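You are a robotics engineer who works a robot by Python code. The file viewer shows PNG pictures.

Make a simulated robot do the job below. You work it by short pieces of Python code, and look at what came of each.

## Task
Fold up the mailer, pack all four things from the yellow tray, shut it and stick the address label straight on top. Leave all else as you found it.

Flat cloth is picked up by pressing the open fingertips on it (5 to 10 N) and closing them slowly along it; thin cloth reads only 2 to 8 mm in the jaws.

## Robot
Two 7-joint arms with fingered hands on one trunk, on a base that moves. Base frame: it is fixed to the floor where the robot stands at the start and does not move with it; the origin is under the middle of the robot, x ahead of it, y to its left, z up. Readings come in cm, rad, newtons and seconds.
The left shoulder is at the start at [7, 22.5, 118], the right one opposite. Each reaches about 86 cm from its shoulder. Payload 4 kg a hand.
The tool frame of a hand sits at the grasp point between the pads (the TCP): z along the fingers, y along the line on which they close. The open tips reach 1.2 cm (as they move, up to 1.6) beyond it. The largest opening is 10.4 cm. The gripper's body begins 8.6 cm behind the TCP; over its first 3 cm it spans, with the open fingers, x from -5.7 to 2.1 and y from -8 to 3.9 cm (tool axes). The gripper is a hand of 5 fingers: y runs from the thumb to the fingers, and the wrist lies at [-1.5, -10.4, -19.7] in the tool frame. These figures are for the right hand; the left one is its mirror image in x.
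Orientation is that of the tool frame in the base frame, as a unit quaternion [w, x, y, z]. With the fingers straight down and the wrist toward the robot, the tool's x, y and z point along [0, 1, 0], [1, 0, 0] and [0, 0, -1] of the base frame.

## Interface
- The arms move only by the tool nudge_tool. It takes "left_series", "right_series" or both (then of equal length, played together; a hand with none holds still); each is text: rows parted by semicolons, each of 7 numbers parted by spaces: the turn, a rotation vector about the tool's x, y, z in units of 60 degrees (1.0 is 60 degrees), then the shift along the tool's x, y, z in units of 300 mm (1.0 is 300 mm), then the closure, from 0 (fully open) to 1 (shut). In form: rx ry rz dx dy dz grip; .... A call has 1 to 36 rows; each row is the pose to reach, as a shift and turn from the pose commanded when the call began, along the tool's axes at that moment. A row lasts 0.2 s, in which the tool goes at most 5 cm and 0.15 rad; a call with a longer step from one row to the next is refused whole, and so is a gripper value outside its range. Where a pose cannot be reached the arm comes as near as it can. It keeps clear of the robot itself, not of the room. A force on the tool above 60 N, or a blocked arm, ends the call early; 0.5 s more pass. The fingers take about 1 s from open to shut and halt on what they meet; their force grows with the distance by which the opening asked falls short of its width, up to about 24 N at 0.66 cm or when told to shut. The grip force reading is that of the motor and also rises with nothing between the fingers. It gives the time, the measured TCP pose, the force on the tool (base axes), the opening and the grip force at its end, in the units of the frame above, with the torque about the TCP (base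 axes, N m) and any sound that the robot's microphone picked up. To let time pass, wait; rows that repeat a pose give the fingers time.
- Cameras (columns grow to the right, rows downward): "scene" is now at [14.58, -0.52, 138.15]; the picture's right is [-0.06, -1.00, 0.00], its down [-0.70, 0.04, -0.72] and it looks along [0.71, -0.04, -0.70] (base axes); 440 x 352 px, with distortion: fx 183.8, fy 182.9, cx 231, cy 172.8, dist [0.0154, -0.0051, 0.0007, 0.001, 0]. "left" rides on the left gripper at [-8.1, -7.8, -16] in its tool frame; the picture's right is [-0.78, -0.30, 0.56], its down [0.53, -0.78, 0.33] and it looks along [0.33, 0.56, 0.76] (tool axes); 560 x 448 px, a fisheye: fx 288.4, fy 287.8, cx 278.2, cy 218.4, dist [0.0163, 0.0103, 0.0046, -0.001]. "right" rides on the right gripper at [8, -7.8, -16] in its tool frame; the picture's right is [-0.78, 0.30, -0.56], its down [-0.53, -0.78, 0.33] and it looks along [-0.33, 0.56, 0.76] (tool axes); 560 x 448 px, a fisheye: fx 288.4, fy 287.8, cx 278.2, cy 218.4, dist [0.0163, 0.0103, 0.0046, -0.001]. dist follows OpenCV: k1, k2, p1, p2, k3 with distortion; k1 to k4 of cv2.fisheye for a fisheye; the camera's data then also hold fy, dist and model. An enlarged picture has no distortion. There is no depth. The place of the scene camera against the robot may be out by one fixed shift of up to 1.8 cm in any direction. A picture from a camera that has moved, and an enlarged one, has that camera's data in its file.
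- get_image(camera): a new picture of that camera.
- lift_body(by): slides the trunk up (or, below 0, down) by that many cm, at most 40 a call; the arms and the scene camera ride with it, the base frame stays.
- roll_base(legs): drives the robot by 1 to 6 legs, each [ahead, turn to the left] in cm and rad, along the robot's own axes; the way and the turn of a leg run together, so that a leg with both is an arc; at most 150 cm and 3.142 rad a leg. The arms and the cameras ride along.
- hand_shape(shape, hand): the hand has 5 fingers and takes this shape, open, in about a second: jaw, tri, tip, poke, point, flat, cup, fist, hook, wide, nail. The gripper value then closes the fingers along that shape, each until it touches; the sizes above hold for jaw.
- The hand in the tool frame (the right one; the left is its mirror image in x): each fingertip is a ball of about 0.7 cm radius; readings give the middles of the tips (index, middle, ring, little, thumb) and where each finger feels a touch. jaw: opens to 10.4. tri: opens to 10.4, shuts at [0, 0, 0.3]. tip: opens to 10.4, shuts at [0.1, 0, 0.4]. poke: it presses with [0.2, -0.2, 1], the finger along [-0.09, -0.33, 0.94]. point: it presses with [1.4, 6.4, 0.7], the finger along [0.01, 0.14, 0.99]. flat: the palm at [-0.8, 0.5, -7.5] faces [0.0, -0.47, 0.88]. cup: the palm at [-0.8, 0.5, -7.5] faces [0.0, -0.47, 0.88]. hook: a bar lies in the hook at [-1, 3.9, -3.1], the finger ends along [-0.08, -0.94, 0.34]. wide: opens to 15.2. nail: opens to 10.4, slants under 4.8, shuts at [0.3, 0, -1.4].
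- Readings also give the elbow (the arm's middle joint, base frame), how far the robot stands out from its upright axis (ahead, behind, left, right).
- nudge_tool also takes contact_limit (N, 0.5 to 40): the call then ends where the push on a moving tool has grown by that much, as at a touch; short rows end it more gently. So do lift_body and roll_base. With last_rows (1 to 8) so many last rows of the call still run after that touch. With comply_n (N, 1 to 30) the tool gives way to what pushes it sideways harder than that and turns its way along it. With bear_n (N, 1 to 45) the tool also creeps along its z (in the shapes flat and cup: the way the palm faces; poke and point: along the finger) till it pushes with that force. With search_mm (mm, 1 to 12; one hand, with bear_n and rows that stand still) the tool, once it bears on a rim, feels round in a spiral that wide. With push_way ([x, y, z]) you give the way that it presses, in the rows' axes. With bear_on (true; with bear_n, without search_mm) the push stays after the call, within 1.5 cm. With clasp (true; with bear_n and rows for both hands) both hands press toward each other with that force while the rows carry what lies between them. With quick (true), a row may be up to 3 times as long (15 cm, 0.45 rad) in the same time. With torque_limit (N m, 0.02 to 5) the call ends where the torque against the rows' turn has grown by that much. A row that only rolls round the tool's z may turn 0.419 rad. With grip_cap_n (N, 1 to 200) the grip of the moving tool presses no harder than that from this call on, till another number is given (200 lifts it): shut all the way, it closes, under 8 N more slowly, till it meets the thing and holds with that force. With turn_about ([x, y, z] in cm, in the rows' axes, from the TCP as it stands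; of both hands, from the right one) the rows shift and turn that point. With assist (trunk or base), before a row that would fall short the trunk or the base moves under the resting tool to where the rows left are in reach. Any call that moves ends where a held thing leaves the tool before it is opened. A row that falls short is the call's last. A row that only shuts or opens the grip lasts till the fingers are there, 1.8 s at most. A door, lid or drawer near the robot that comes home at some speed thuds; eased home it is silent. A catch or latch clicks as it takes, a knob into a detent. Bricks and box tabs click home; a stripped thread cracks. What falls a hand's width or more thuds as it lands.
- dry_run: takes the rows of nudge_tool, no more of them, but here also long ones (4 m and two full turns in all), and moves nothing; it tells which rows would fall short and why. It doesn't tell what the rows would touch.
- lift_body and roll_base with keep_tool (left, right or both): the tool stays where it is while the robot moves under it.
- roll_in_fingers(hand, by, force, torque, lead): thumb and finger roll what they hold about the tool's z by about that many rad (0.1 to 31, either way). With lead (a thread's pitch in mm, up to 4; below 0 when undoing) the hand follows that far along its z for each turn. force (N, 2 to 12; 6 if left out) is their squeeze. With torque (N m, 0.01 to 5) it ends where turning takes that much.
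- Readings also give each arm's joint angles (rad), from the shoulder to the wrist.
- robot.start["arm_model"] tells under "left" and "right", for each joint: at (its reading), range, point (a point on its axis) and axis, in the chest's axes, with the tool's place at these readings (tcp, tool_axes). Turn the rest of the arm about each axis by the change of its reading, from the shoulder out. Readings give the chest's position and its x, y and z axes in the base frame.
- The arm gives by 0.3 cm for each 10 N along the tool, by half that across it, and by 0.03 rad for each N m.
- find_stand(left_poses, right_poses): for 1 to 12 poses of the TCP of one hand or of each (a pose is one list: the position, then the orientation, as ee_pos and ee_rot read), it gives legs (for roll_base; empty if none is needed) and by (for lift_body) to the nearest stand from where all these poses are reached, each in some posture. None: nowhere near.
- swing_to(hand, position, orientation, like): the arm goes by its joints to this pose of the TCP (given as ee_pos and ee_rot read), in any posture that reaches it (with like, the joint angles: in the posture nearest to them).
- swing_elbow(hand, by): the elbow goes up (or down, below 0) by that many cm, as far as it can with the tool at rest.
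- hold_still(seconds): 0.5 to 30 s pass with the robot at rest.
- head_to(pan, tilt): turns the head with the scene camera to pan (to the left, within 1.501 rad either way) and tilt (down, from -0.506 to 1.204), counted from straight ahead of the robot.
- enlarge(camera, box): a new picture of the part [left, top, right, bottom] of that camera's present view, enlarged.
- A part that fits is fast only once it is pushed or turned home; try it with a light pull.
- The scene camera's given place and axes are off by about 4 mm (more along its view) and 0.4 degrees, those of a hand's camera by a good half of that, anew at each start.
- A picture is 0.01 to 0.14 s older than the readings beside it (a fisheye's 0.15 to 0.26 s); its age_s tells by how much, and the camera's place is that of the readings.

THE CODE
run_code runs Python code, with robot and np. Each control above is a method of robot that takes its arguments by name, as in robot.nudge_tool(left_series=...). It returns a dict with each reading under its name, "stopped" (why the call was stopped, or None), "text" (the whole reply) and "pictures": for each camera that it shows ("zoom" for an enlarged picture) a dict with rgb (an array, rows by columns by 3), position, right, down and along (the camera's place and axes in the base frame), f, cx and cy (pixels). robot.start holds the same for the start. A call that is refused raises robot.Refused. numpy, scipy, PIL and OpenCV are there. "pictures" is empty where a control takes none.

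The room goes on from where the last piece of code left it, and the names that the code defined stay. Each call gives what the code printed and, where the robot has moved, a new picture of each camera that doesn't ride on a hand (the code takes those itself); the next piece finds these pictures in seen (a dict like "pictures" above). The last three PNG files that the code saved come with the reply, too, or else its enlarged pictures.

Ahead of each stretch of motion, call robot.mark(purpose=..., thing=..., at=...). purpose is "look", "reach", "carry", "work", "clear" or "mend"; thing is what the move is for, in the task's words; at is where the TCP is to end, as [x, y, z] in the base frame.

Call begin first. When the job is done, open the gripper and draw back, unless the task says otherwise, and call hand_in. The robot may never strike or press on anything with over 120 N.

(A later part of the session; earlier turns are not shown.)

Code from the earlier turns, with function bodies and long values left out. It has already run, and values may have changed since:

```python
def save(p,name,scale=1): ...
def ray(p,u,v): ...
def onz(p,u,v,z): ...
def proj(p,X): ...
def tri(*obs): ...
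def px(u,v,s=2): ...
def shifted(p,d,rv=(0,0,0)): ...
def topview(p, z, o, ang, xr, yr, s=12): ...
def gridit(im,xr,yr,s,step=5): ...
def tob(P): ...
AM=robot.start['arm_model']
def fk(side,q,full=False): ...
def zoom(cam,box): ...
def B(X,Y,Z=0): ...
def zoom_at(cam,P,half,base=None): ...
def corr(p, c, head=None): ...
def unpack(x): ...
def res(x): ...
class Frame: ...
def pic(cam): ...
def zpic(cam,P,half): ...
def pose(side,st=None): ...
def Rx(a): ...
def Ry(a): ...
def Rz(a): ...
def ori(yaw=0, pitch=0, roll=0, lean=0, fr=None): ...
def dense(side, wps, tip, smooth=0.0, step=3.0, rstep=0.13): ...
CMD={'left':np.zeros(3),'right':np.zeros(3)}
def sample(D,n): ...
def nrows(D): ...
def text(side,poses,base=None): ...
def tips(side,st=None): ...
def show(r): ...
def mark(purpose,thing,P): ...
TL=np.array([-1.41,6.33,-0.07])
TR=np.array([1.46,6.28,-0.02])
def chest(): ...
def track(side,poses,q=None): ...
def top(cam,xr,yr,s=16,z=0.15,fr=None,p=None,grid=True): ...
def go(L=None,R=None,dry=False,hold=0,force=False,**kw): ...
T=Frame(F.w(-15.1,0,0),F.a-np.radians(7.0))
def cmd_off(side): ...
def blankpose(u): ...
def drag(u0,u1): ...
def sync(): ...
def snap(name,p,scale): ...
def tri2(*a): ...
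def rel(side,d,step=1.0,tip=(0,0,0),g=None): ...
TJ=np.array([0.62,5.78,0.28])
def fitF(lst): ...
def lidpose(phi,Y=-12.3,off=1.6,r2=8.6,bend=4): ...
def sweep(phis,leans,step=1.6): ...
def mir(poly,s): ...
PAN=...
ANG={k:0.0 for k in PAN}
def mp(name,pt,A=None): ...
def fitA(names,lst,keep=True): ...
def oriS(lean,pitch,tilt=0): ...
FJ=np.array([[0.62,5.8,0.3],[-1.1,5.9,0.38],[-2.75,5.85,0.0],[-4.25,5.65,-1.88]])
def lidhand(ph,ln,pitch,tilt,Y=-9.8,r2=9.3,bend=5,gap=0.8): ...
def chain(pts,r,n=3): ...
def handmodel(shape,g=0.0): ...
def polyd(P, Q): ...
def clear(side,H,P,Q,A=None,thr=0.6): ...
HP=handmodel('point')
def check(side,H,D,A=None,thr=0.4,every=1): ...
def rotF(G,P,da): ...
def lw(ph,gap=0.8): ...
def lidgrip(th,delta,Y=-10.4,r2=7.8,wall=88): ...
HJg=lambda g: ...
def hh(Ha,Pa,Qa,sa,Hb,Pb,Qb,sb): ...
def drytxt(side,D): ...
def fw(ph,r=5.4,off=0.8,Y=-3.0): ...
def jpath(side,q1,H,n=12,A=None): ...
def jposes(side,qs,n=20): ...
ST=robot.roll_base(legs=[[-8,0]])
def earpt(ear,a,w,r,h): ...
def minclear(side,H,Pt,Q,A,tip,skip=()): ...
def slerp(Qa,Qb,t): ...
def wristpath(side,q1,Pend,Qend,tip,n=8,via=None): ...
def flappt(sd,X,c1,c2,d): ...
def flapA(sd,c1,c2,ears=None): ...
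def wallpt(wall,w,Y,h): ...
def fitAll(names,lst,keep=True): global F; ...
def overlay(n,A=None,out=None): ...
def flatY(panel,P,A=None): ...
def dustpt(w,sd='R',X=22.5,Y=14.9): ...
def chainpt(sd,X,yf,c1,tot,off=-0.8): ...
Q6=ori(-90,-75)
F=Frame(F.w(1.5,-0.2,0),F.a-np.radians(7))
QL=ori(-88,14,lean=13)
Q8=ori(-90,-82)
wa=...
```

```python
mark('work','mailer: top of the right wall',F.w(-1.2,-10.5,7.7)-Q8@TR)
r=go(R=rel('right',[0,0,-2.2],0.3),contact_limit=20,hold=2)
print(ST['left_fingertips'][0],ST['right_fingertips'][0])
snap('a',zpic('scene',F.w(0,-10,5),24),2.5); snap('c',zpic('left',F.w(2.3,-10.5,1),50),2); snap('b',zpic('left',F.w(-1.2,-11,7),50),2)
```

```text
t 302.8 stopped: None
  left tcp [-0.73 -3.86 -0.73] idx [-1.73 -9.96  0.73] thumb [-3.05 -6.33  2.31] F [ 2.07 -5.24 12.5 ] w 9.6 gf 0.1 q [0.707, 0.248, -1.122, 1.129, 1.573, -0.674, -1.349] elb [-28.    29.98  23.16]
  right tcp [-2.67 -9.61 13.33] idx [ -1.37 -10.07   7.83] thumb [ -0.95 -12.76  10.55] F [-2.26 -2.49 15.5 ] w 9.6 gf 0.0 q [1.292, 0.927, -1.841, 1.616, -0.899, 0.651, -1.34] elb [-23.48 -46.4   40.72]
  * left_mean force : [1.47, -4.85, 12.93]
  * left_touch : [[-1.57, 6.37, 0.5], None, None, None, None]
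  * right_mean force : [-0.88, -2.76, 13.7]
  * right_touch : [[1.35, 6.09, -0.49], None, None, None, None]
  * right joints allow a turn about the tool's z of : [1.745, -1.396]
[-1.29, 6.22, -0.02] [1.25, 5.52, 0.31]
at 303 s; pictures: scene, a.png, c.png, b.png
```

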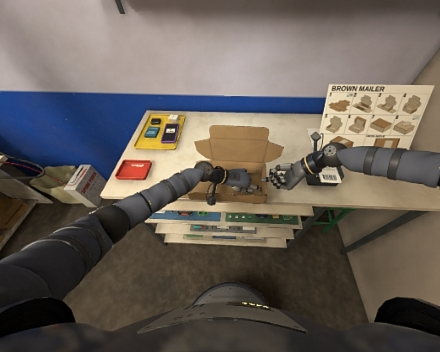

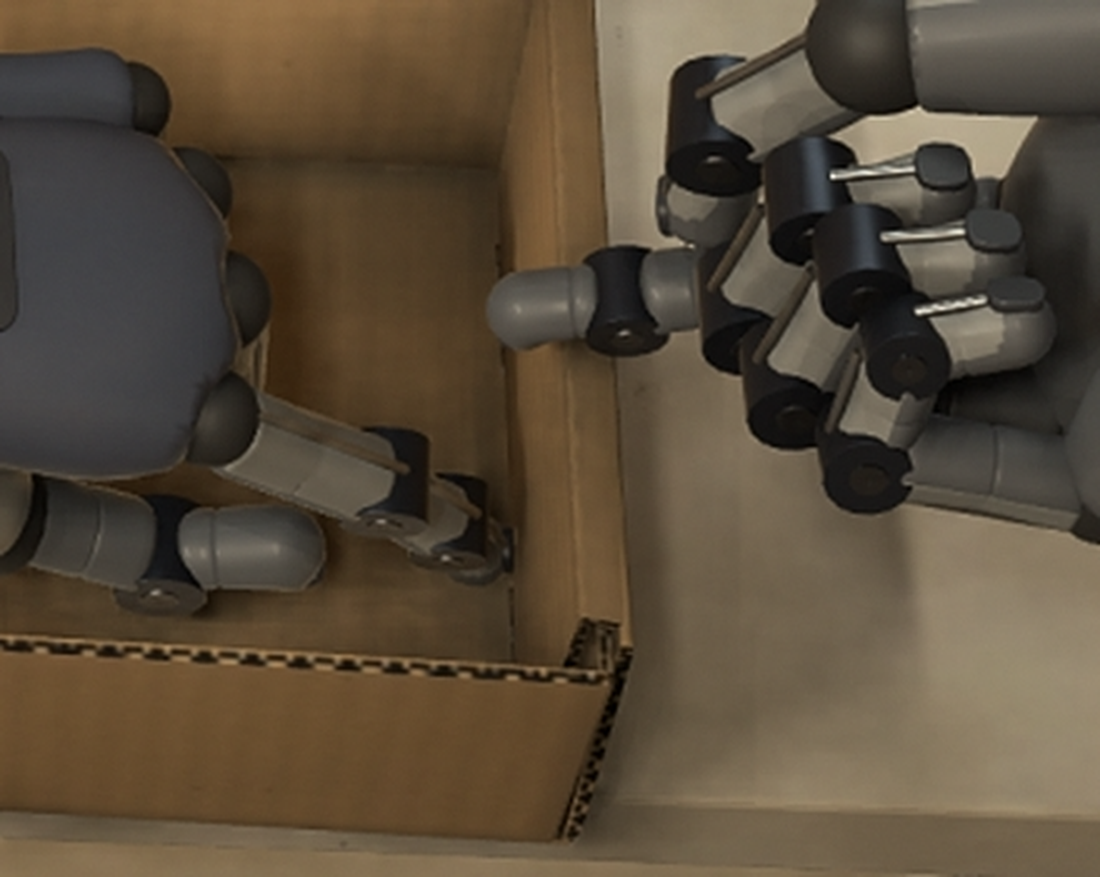

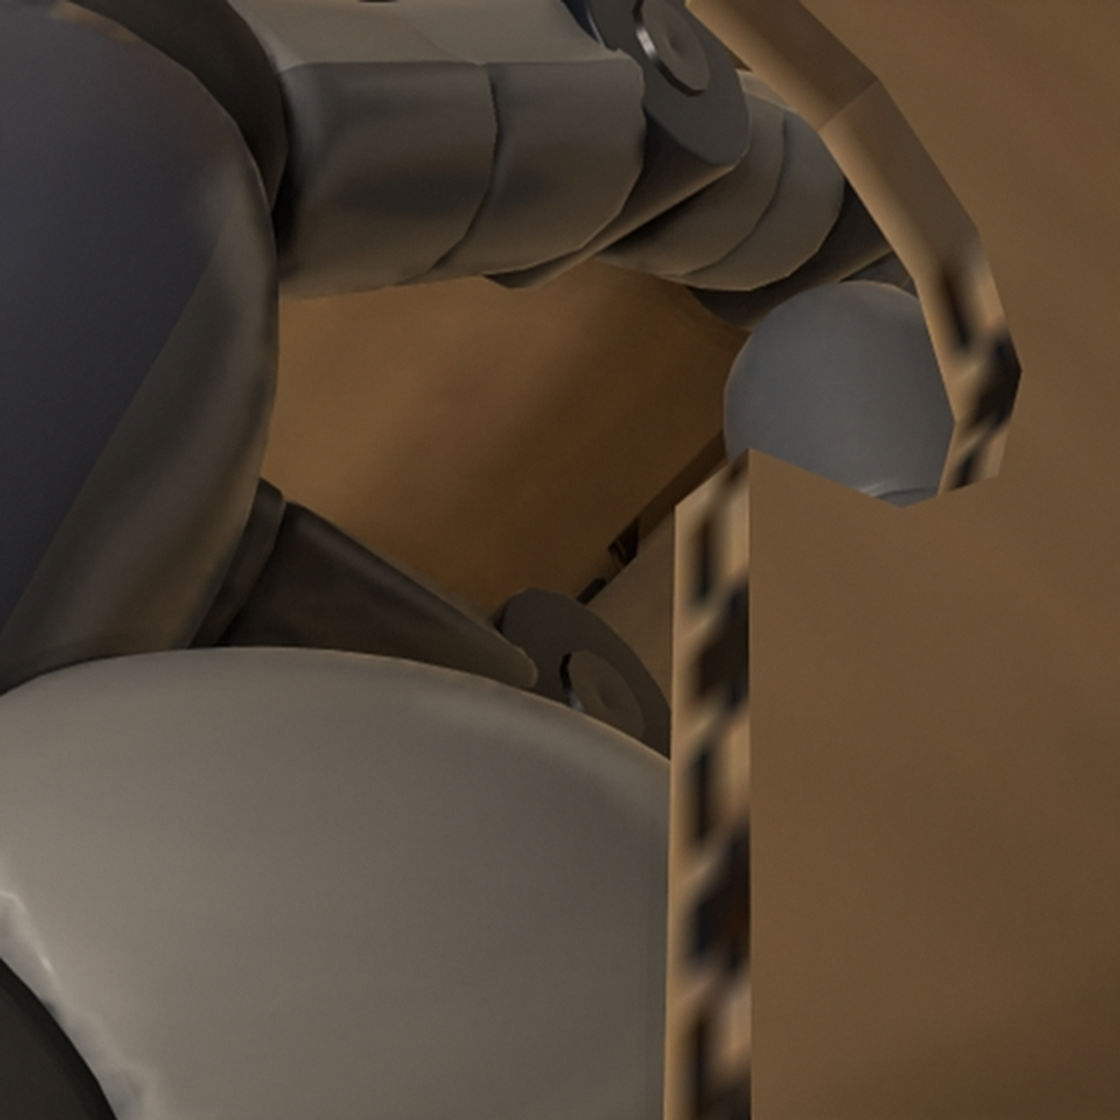

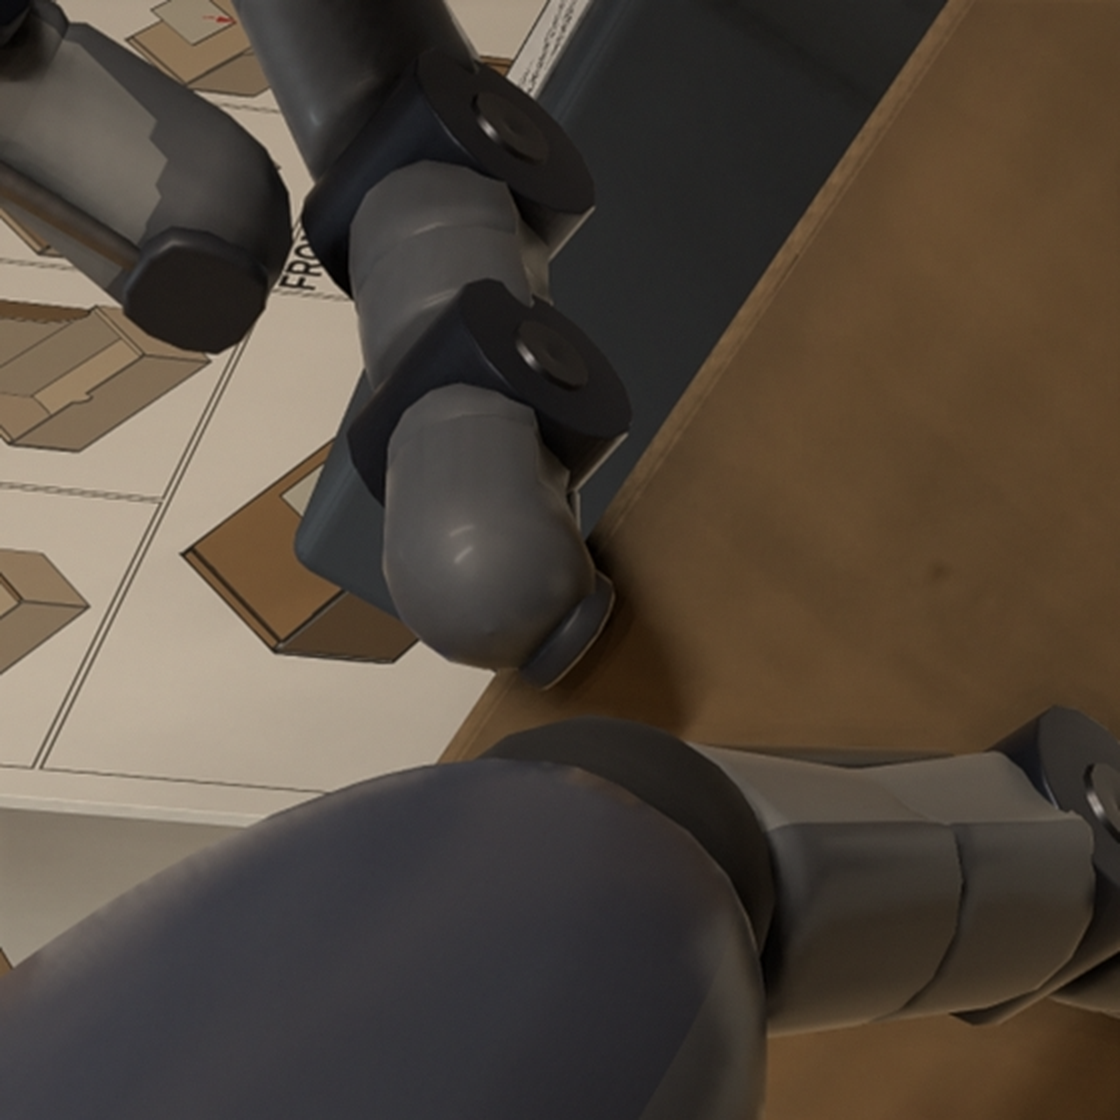

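```python
sync(); print(CMD)
r=go(R=rel('right',[0,-0.5,-2.2],0.3),contact_limit=20,hold=2)
print(ST['left_fingertips'][0],ST['right_fingertips'][0])
snap('a',zpic('scene',F.w(0,-10,5),24),2.5); snap('c',zpic('left',F.w(2.3,-10.5,1),50),2); snap('b',zpic('left',F.w(-4,-11,7),60),2)
```

```text
{'left': array([-0.1 ,  0.41, -1.18]), 'right': array([ 0.14,  0.01, -0.78])}
t 304.8 stopped: stopped in row 8 (right hand): the force on the tool changed by as much as was asked; the commanded pose now lies on the row's line, as far along as the tool got
  left tcp [-0.61 -3.87 -0.2 ] idx [-1.87 -9.41  0.84] thumb [-2.91 -6.31  2.89] F [ 0.65 -3.71  5.7 ] w 9.6 gf 0.1 q [0.702, 0.246, -1.11, 1.133, 1.581, -0.668, -1.351] elb [-27.77  29.87  23.17]
  right tcp [-2.38 -9.16 13.52] idx [-1.07 -9.85  7.39] thumb [ -0.62 -12.29  10.74] F [-4.94  4.71 22.3 ] w 0.0 gf 0.0 q [1.286, 0.925, -1.827, 1.618, -0.908, 0.646, -1.342] elb [-23.63 -46.52  40.76]
  * left_touch : [[-1.9, 5.67, 0.82], None, None, None, None]
  * right_touch : [[1.22, 6.48, -0.97], None, None, None, None]
  * right joints allow a turn about the tool's z of : [1.745, -1.396]
  * heard : click, click
  * stopped in row 8 (right hand) : the force on the tool changed by as much as was asked; the commanded pose now lies on the row's line, as far along as the tool got
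[-1.65, 5.53, 0.25] [1.16, 6.2, 0.14]
at 305 s; pictures: scene, a.png, c.png, b.png
```

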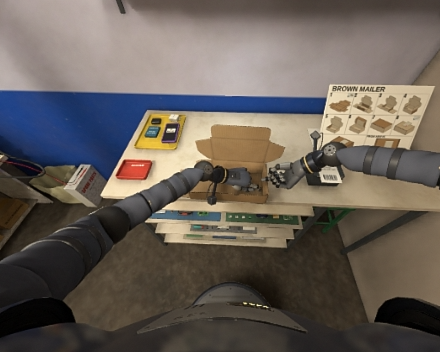

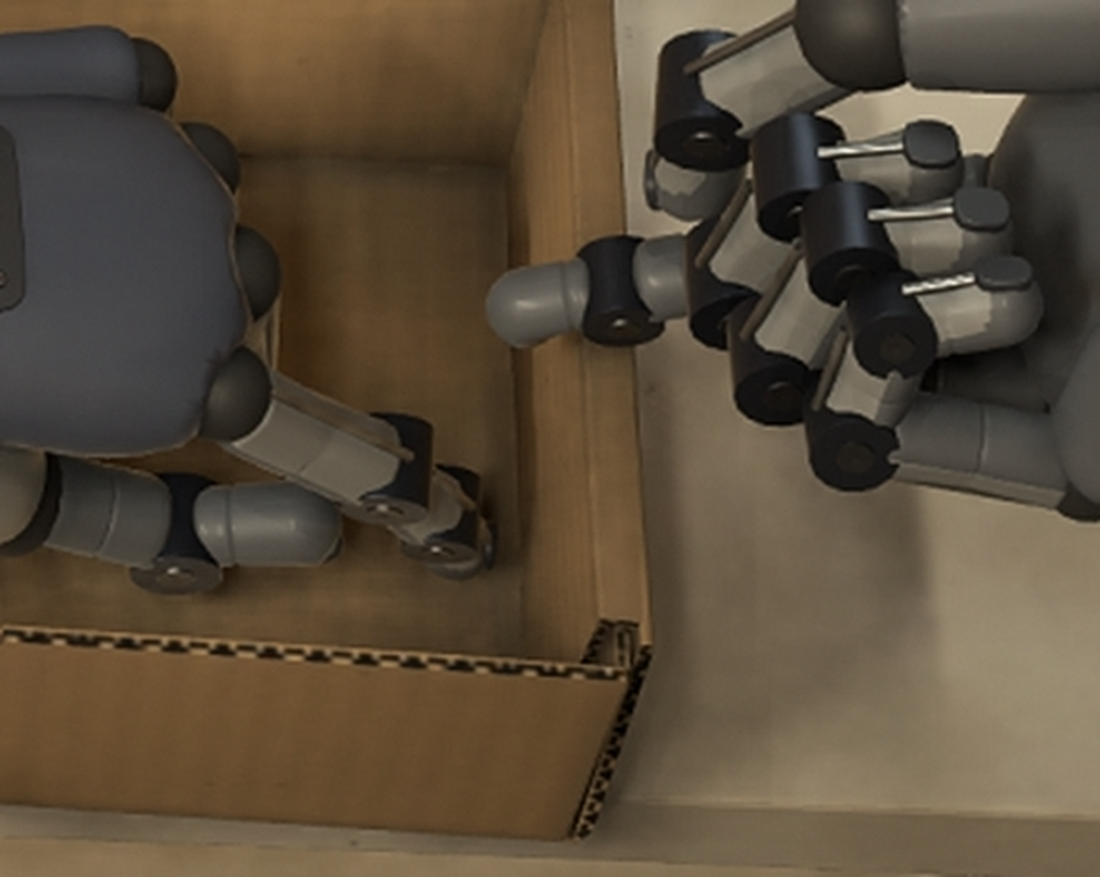

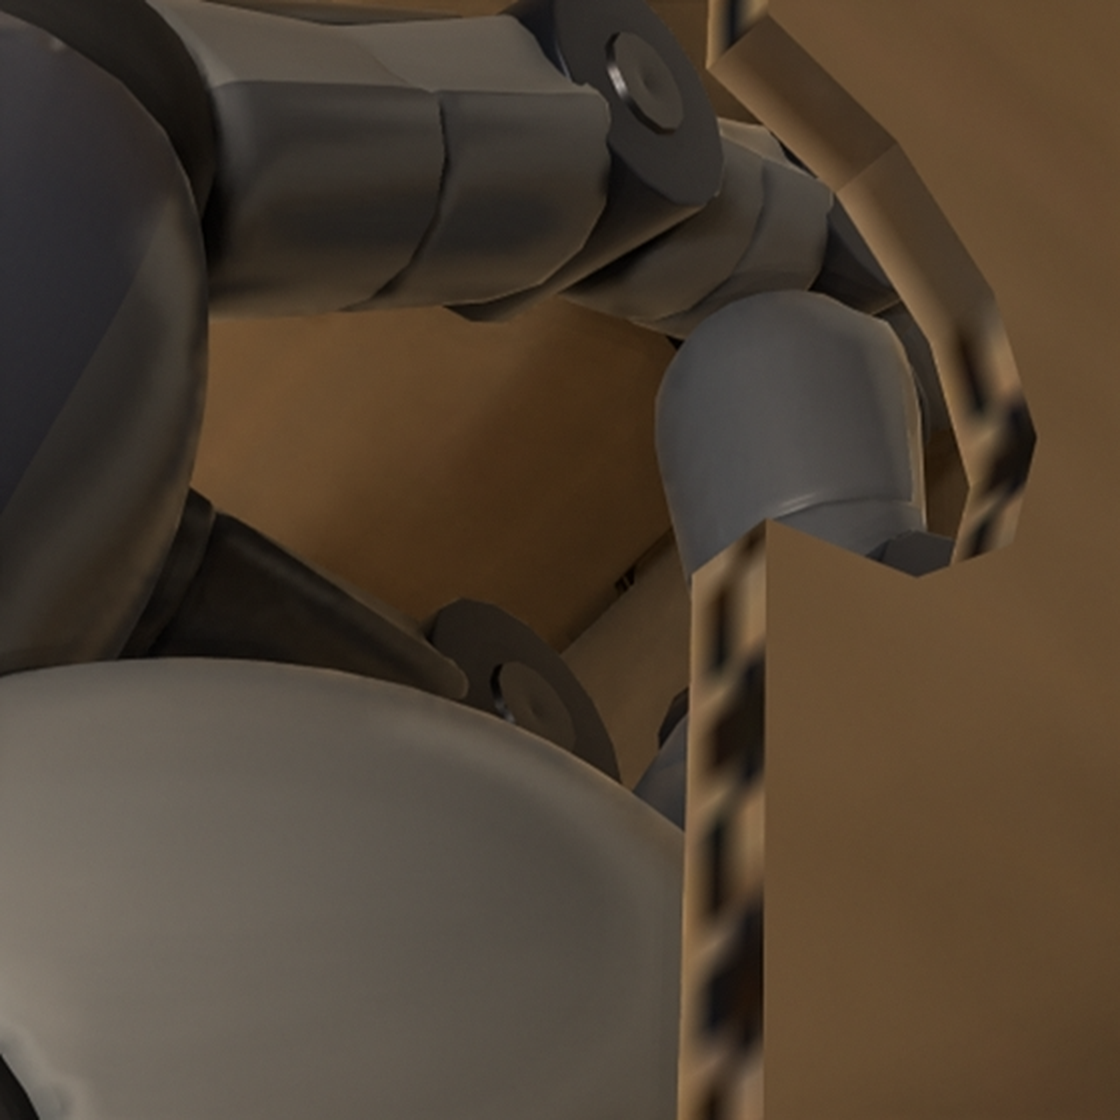

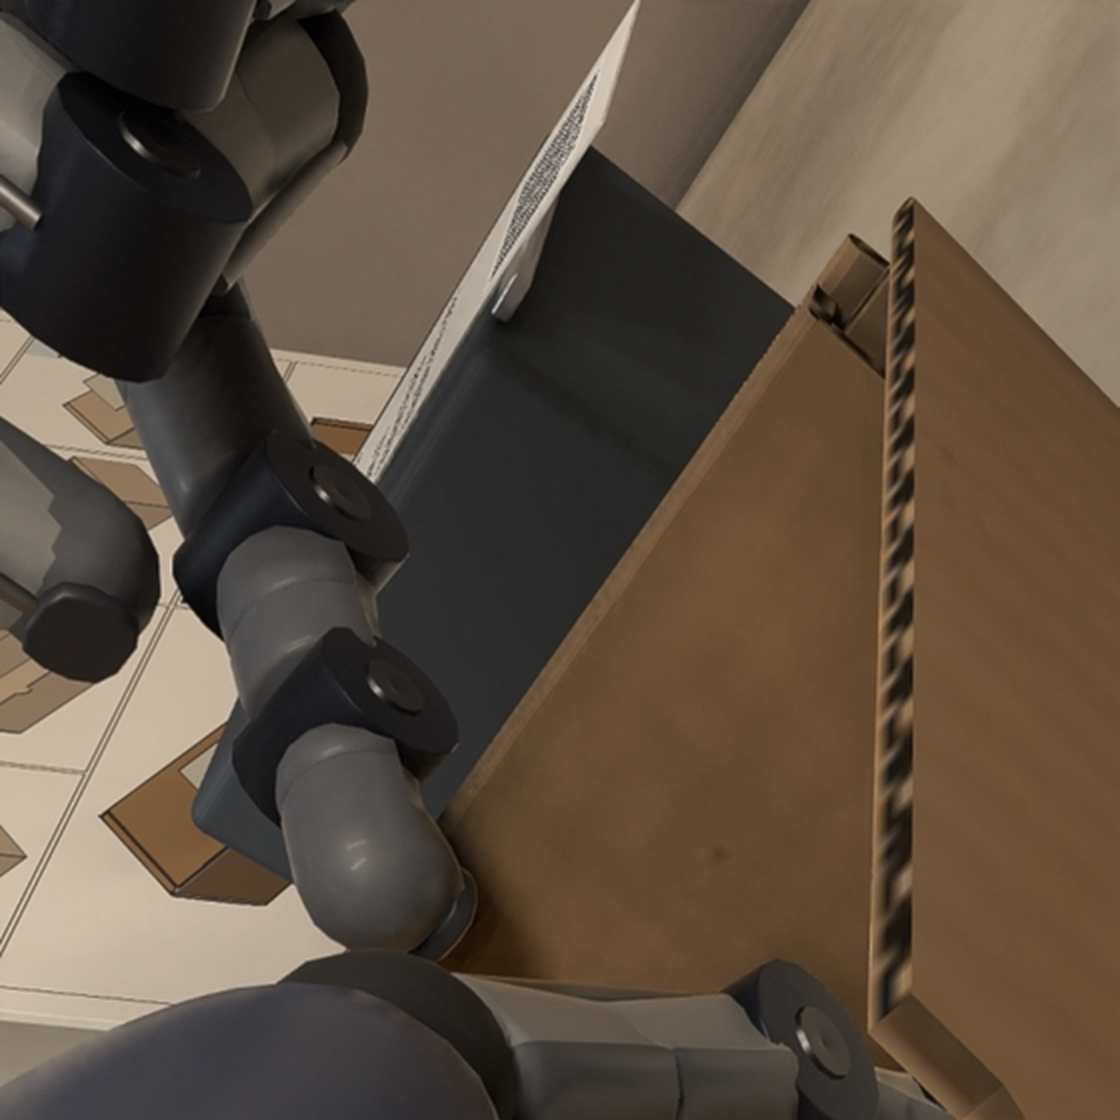

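```python
snap('a',zpic('scene',F.w(0,2,5),70),2.5); ANG.update(stripR=90,inR=90,outR=90,earFR=90,earBR=90); overlay('a')
print(np.array(AM['left']['range'])); print(ST['left_joint angles'],ST['right_joint angles']); print(F.b(chest()[0]), T.b(chest()[0]))
```

```text
[[-1.15  2.97]
 [-0.4   2.57]
 [-2.57  2.57]
 [ 0.03  2.51]
 [-2.86  2.86]
 [-2.01  2.01]
 [-3.    3.  ]]
[0.702, 0.246, -1.11, 1.133, 1.581, -0.668, -1.351] [1.286, 0.925, -1.827, 1.618, -0.908, 0.646, -1.342]
[-54.95  -0.76  47.11] [-48.13  -3.06  47.11]
at 305 s; pictures: a.png
```

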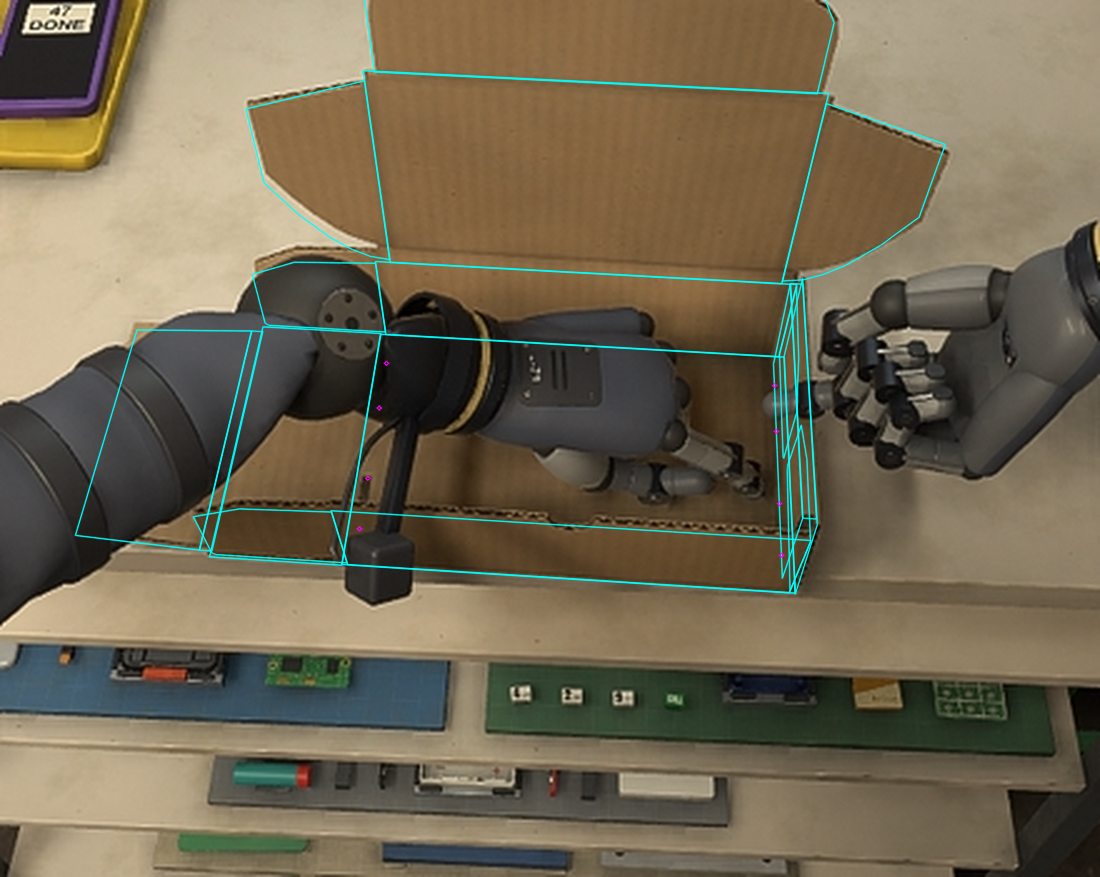

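```python
import inspect
for k,v in PAN.items(): print(k,v)
print(TL,TR,TJ,FJ)
snap('a',zpic('scene',F.w(3,3,5),70),2.5)
snap('b',pic('scene'),2.5)
```

```text
floor (None, None, None, [(-7.5, -11.55), (7.5, -11.55), (7.5, 11.55), (-7.5, 11.55)])
front ('floor', (-7.5, 0), (0, 1, 0), [(-7.5, -11.25), (-14.25, -11.25), (-14.25, 11.25), (-7.5, 11.25)])
back ('floor', (7.5, 0), (0, -1, 0), [(7.5, -11.25), (14.25, -11.25), (14.25, 11.25), (7.5, 11.25)])
lid ('back', (14.25, 0), (0, -1, 0), [(14.25, -10.45), (28.75, -10.45), (28.75, 10.45), (14.25, 10.45)])
tuck ('lid', (28.7, 0), (0, -1, 0), [(28.7, -9.95), (33, -9.95), (34.4, -9.3), (34.9, -8), (34.9, 8), (34.4, 9.3), (33, 9.95), (28.7, 9.95)])
earFL ('front', (0, 11.25), (1, 0, 0), [(-7.75, 11.25), (-7.75, 18.0), (-7.95, 18.2), (-12.5, 18.2), (-13.8, 15.7), (-14.1, 11.25)])
earBL ('back', (0, 11.25), (1, 0, 0), [(7.75, 11.25), (7.75, 18.0), (7.95, 18.2), (12.5, 18.2), (13.8, 15.7), (14.1, 11.25)])
dustL ('lid', (0, 10.45), (1, 0, 0), [(14.5, 10.45), (14.7, 11.5), (15.3, 12.5), (16.2, 13.5), (18, 14.9), (20.4, 16.3), (25.8, 16.3), (28.1, 10.45)])
outL ('floor', (0, 11.55), (1, 0, 0), [(-7.55, 11.55), (-7.55, 18.4), (7.55, 18.4), (7.55, 11.55)])
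stripL ('outL', (0, 18.35), (1, 0, 0), [(-7.2, 18.35), (-7.2, 19.0), (7.2, 19.0), (7.2, 18.35)])
inL ('stripL', (0, 19.0), (1, 0, 0), [(-7.2, 19.0), (-6.8, 25.6), (6.8, 25.6), (7.2, 19.0)])
earFR ('front', (0, -11.25), (-1, 0, 0), [(-7.75, -11.25), (-7.75, -18.0), (-7.95, -18.2), (-12.5, -18.2), (-13.8, -15.7), (-14.1, -11.25)])
earBR ('back', (0, -11.25), (-1, 0, 0), [(7.75, -11.25), (7.75, -18.0), (7.95, -18.2), (12.5, -18.2), (13.8, -15.7), (14.1, -11.25)])
dustR ('lid', (0, -10.45), (-1, 0, 0), [(14.5, -10.45), (14.7, -11.5), (15.3, -12.5), (16.2, -13.5), (18, -14.9), (20.4, -16.3), (25.8, -16.3), (28.1, -10.45)])
outR ('floor', (0, -11.55), (-1, 0, 0), [(-7.55, -11.55), (-7.55, -18.4), (7.55, -18.4), (7.55, -11.55)])
stripR ('outR', (0, -18.35), (-1, 0, 0), [(-7.2, -18.35), (-7.2, -19.0), (7.2, -19.0), (7.2, -18.35)])
inR ('stripR', (0, -19.0), (-1, 0, 0), [(-7.2, -19.0), (-6.8, -25.6), (6.8, -25.6), (7.2, -19.0)])
[-1.41  6.33 -0.07] [ 1.46  6.28 -0.02] [0.62 5.78 0.28] [[ 0.62  5.8   0.3 ]
 [-1.1   5.9   0.38]
 [-2.75  5.85  0.  ]
 [-4.25  5.65 -1.88]]
at 305 s; pictures: a.png, b.png
```

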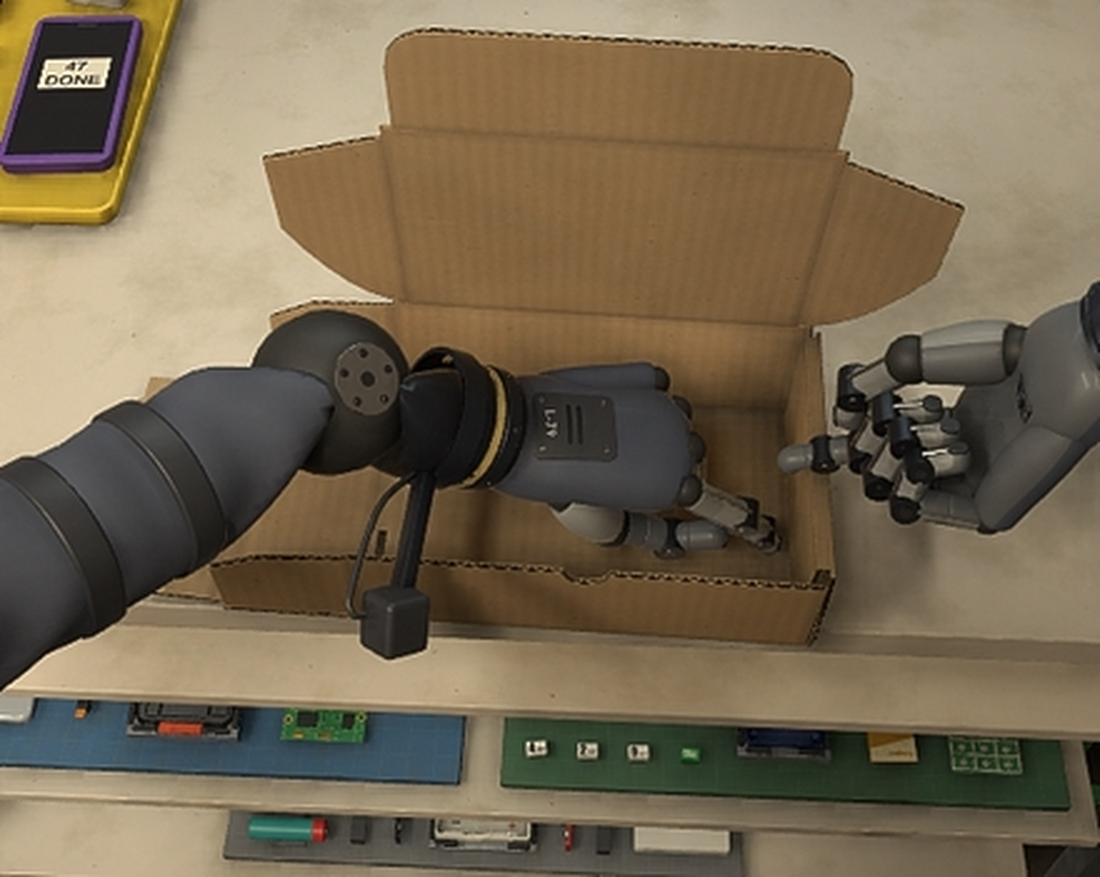

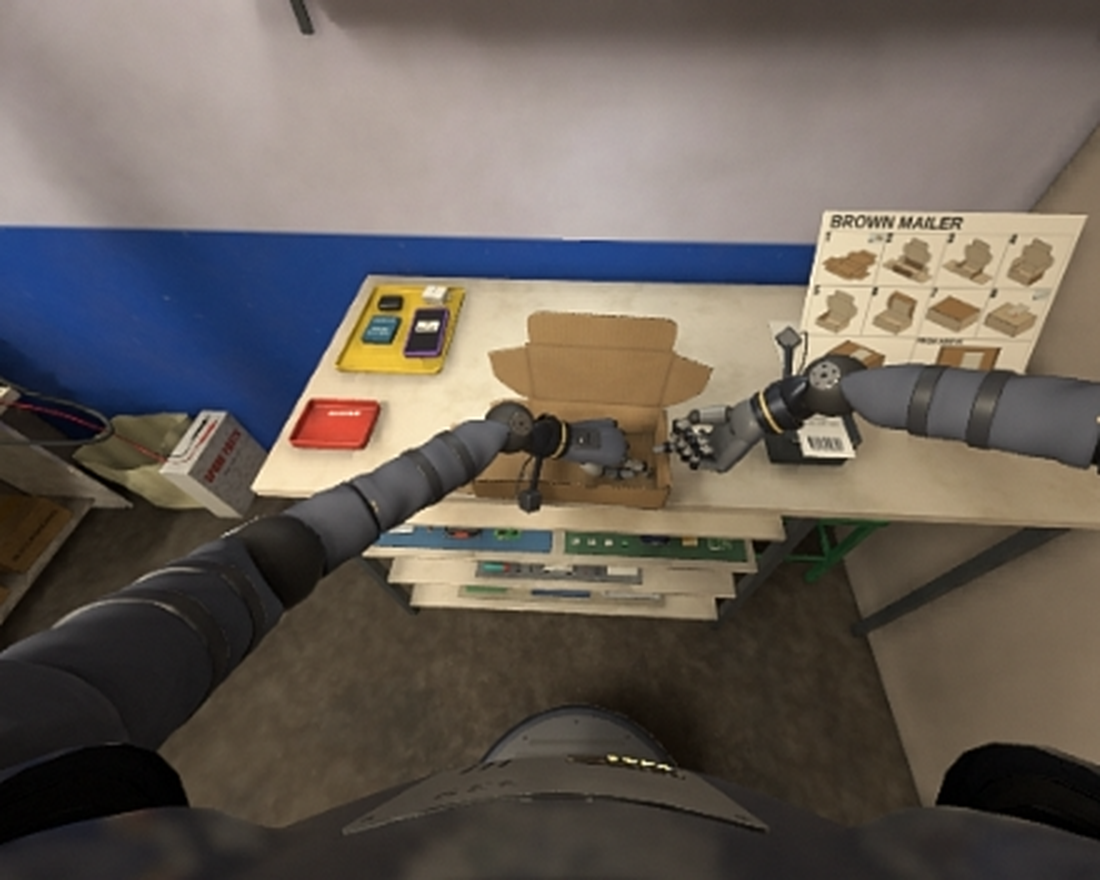

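```python
print(CMD)
pl,Ql=pose('left'); pr,Qr=pose('right')
DL=dense('left',[(F.w(-1.9,-9.1,2.2),None,None,1.4),(F.w(-1.5,-5.5,10.5),None,None,3.5)],TL,smooth=0.4)
DR=dense('right',[(F.w(-1.1,-9.9,8.6),None,None,0.9),(F.w(-1.3,-11.5,13),None,None,2.5)],TR,smooth=0.4)
A=dict(ANG); A['back']=86; A['lid']=9
check('left',HP,DL,A,0.3); check('right',HP,DR,A,0.3)
ps=go(L=DL,R=DR,dry=True)
for a,b in zip(ps['left'],ps['right']): print(hh(HP,a[0],a[1],'left',HP,b[0],b[1],'right'))
```

```text
{'left': array([-0.1 ,  0.41, -1.18]), 'right': array([0., 0., 0.])}
 row 0 [('idx', 'floor', -0.2), ('idx', 'table', -0.0), ('thumb', 'floor', -0.1), ('thumb', 'table', 0.1)]
 row 0 [('idx', 'outR', 0.2), ('idx', 'stripR', 0.1), ('idx', 'inR', 0.1)]
6 rows: every row is in reach
  end left q [ 0.78  0.43 -1.06  1.43  1.53 -0.78 -1.11] elb [-28.27  36.03  26.02] wr [-4.35 16.27 24.43] maxerr 4.8485105935313943e-14
  end right q [ 1.31  1.03 -1.7   1.73 -1.    0.77 -1.21] elb [-26.41 -48.6   42.25] wr [ -4.71 -28.8   32.12] maxerr 2.8030438127152556e-14
(3.1, 'idx', 'idx')
(2.9, 'idx', 'idx')
(2.9, 'idx', 'idx')
(3.4, 'idx', 'idx')
(4.4, 'idx', 'idx')
(5.0, 'idx', 'idx')
at 305 s; pictures: scene
```

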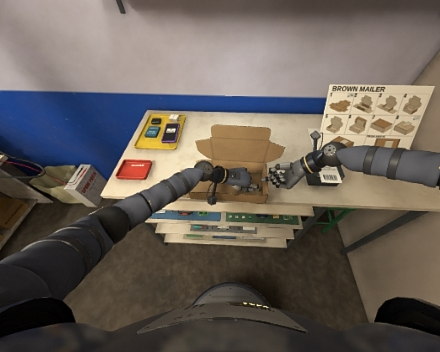

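```python
print(cmd_off('left'),cmd_off('right')); show(ST)
```

```text
[ 0.21  0.07 -0.76] [ 0.32 -0.6  -1.11]
t 304.8 stopped: stopped in row 8 (right hand): the force on the tool changed by as much as was asked; the commanded pose now lies on the row's line, as far along as the tool got
  left tcp [-0.61 -3.87 -0.2 ] idx [-1.87 -9.41  0.84] thumb [-2.91 -6.31  2.89] F [ 0.65 -3.71  5.7 ] w 9.6 gf 0.1 q [0.702, 0.246, -1.11, 1.133, 1.581, -0.668, -1.351] elb [-27.77  29.87  23.17]
  right tcp [-2.38 -9.16 13.52] idx [-1.07 -9.85  7.39] thumb [ -0.62 -12.29  10.74] F [-4.94  4.71 22.3 ] w 0.0 gf 0.0 q [1.286, 0.925, -1.827, 1.618, -0.908, 0.646, -1.342] elb [-23.63 -46.52  40.76]
  * left_touch : [[-1.9, 5.67, 0.82], None, None, None, None]
  * right_touch : [[1.22, 6.48, -0.97], None, None, None, None]
  * right joints allow a turn about the tool's z of : [1.745, -1.396]
  * heard : click, click
  * stopped in row 8 (right hand) : the force on the tool changed by as much as was asked; the commanded pose now lies on the row's line, as far along as the tool got
at 305 s; pictures: scene
```

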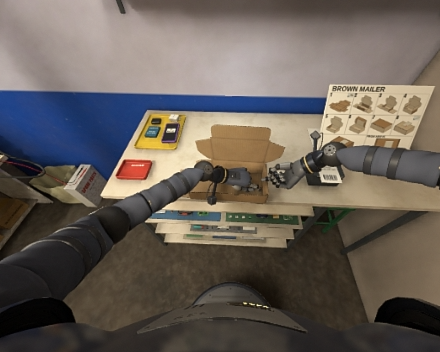

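```python
sync()
DL=dense('left',[(F.w(-1.9,-9.0,2.0),None,None,1.4),(F.w(-1.5,-4.5,10.5),None,None,3.5)],TL,smooth=0.4)
DR=dense('right',[(F.w(-1.0,-10.1,8.4),None,None,1.2),(F.w(-1.3,-11.0,13),None,None,2.5)],TR,smooth=0.4)
mark('clear','mailer, right side wall',F.w(-0.5,1,9.5))
go(L=DL,R=DR); sync(); print(CMD)
snap('a',zpic('scene',F.w(3,3,5),70),2.5)
```

```text
t 306.5 stopped: None
  left tcp [-0.5   1.38  8.99] idx [-1.59 -4.78 10.32] thumb [-2.8  -1.11 12.04] F [-0.83 -0.54  0.4 ] w 9.6 gf 0.0 q [0.806, 0.469, -1.105, 1.463, 1.532, -0.778, -1.08] elb [-27.73  37.13  27.13]
  right tcp [-2.87 -9.8  19.26] idx [ -1.49 -10.47  13.26] thumb [ -1.15 -12.95  16.48] F [-0.52 -1.02  0.3 ] w 0.0 gf 0.0 q [1.417, 1.012, -1.829, 1.754, -0.958, 0.71, -1.192] elb [-25.26 -48.51  43.48]
  * left joints allow a turn about the tool's z of : [2.618, -1.92]
  * right joints allow a turn about the tool's z of : [6.283, -3.84]
{'left': array([0.04, 0.2 , 0.02]), 'right': array([ 0.09, -0.29, -0.08])}
at 306 s; pictures: scene, a.png
```

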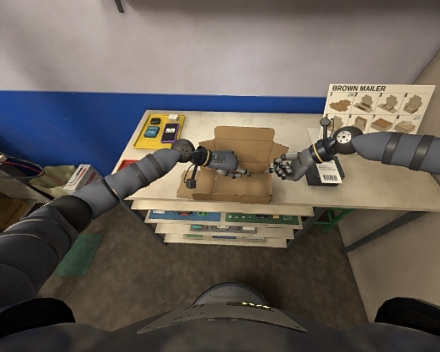

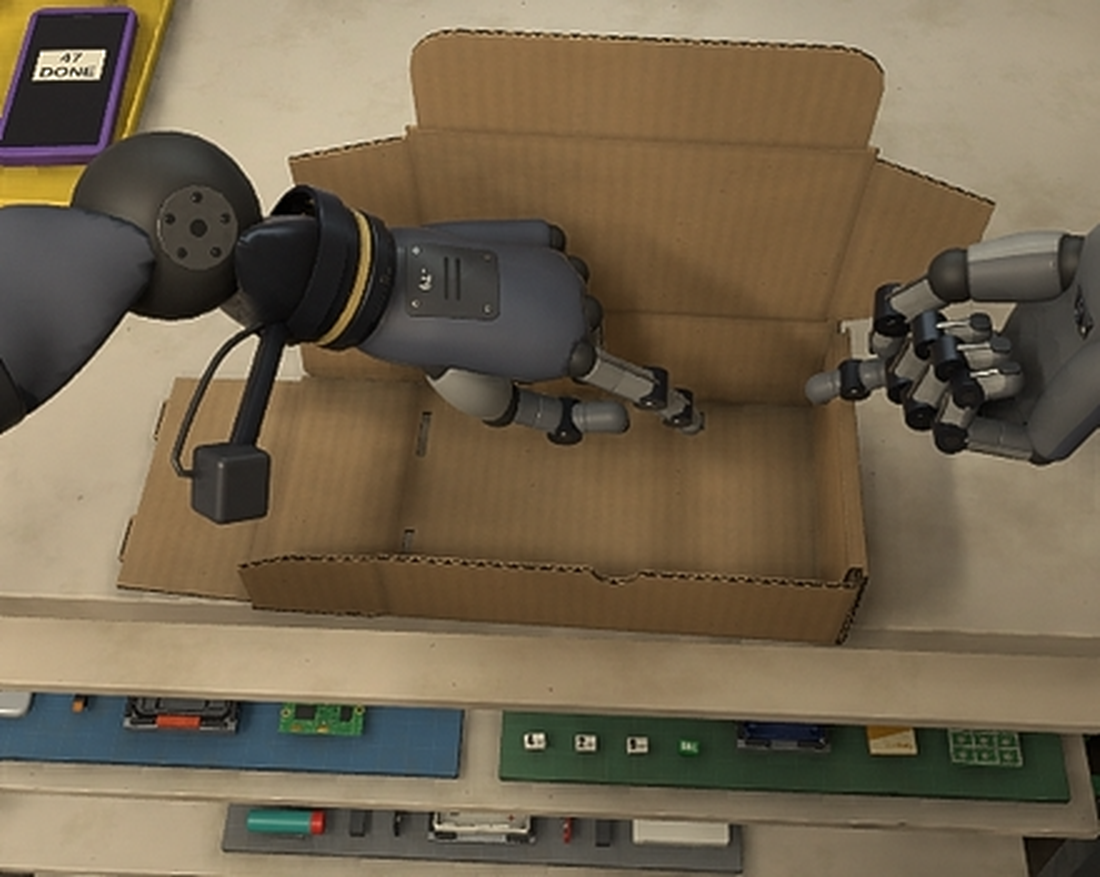

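```python
fitAll(['front','back','lid'],[('a',118,587,'inL',(-6.8,25.6)),('a',175,379,'inL',(6.8,25.6)),('a',840,642,'floor',(-7.5,-11.55)),
 ('a',240,567,'earFL',(-12.5,18.2)),('a',253,607,'earFL',(-7.85,18.1)),('a',862,585,'front',(-14.25,-11.25)),
 ('a',408,127,'lid',(28.75,10.45)),('a',879,149,'lid',(28.75,-10.45)),('a',289,158,'dustL',(25.8,16.3)),('a',995,203,'dustR',(25.8,-16.3)),
 ('a',852,321,'back',(14.25,-11.25)),('a',303,374,'earBL',(7.85,18.1)),('a',427,412,'floor',(5.4,10.93)),('a',421,456,'floor',(2.3,10.93))])
overlay('a',out='o')
print(T.b(F.w(-6.8,25.6,0)),T.b(F.w(-5.4,24.8,0)), T.b(chest()[0]))
```

```text
shift [ 0.02 -1.68 -0.04] T [ 6.78 -5.64  0.  ] -1.78 {'front': 85.3, 'back': 86.2, 'lid': 12.4} res [ -0.  -0.   1.   0.   1.   2.  -1.  -2.   4.  -2.  -2.   2.   1.   1.   0.   1.   2.   4.   0.  -6. -11.   2.   4.  -1.   1.   1.  -0.   2.]
[ 0.78 20.16  0.  ] [ 2.15 19.32  0.  ] [-47.66  -3.19  47.11]
at 306 s; pictures: o.png
```

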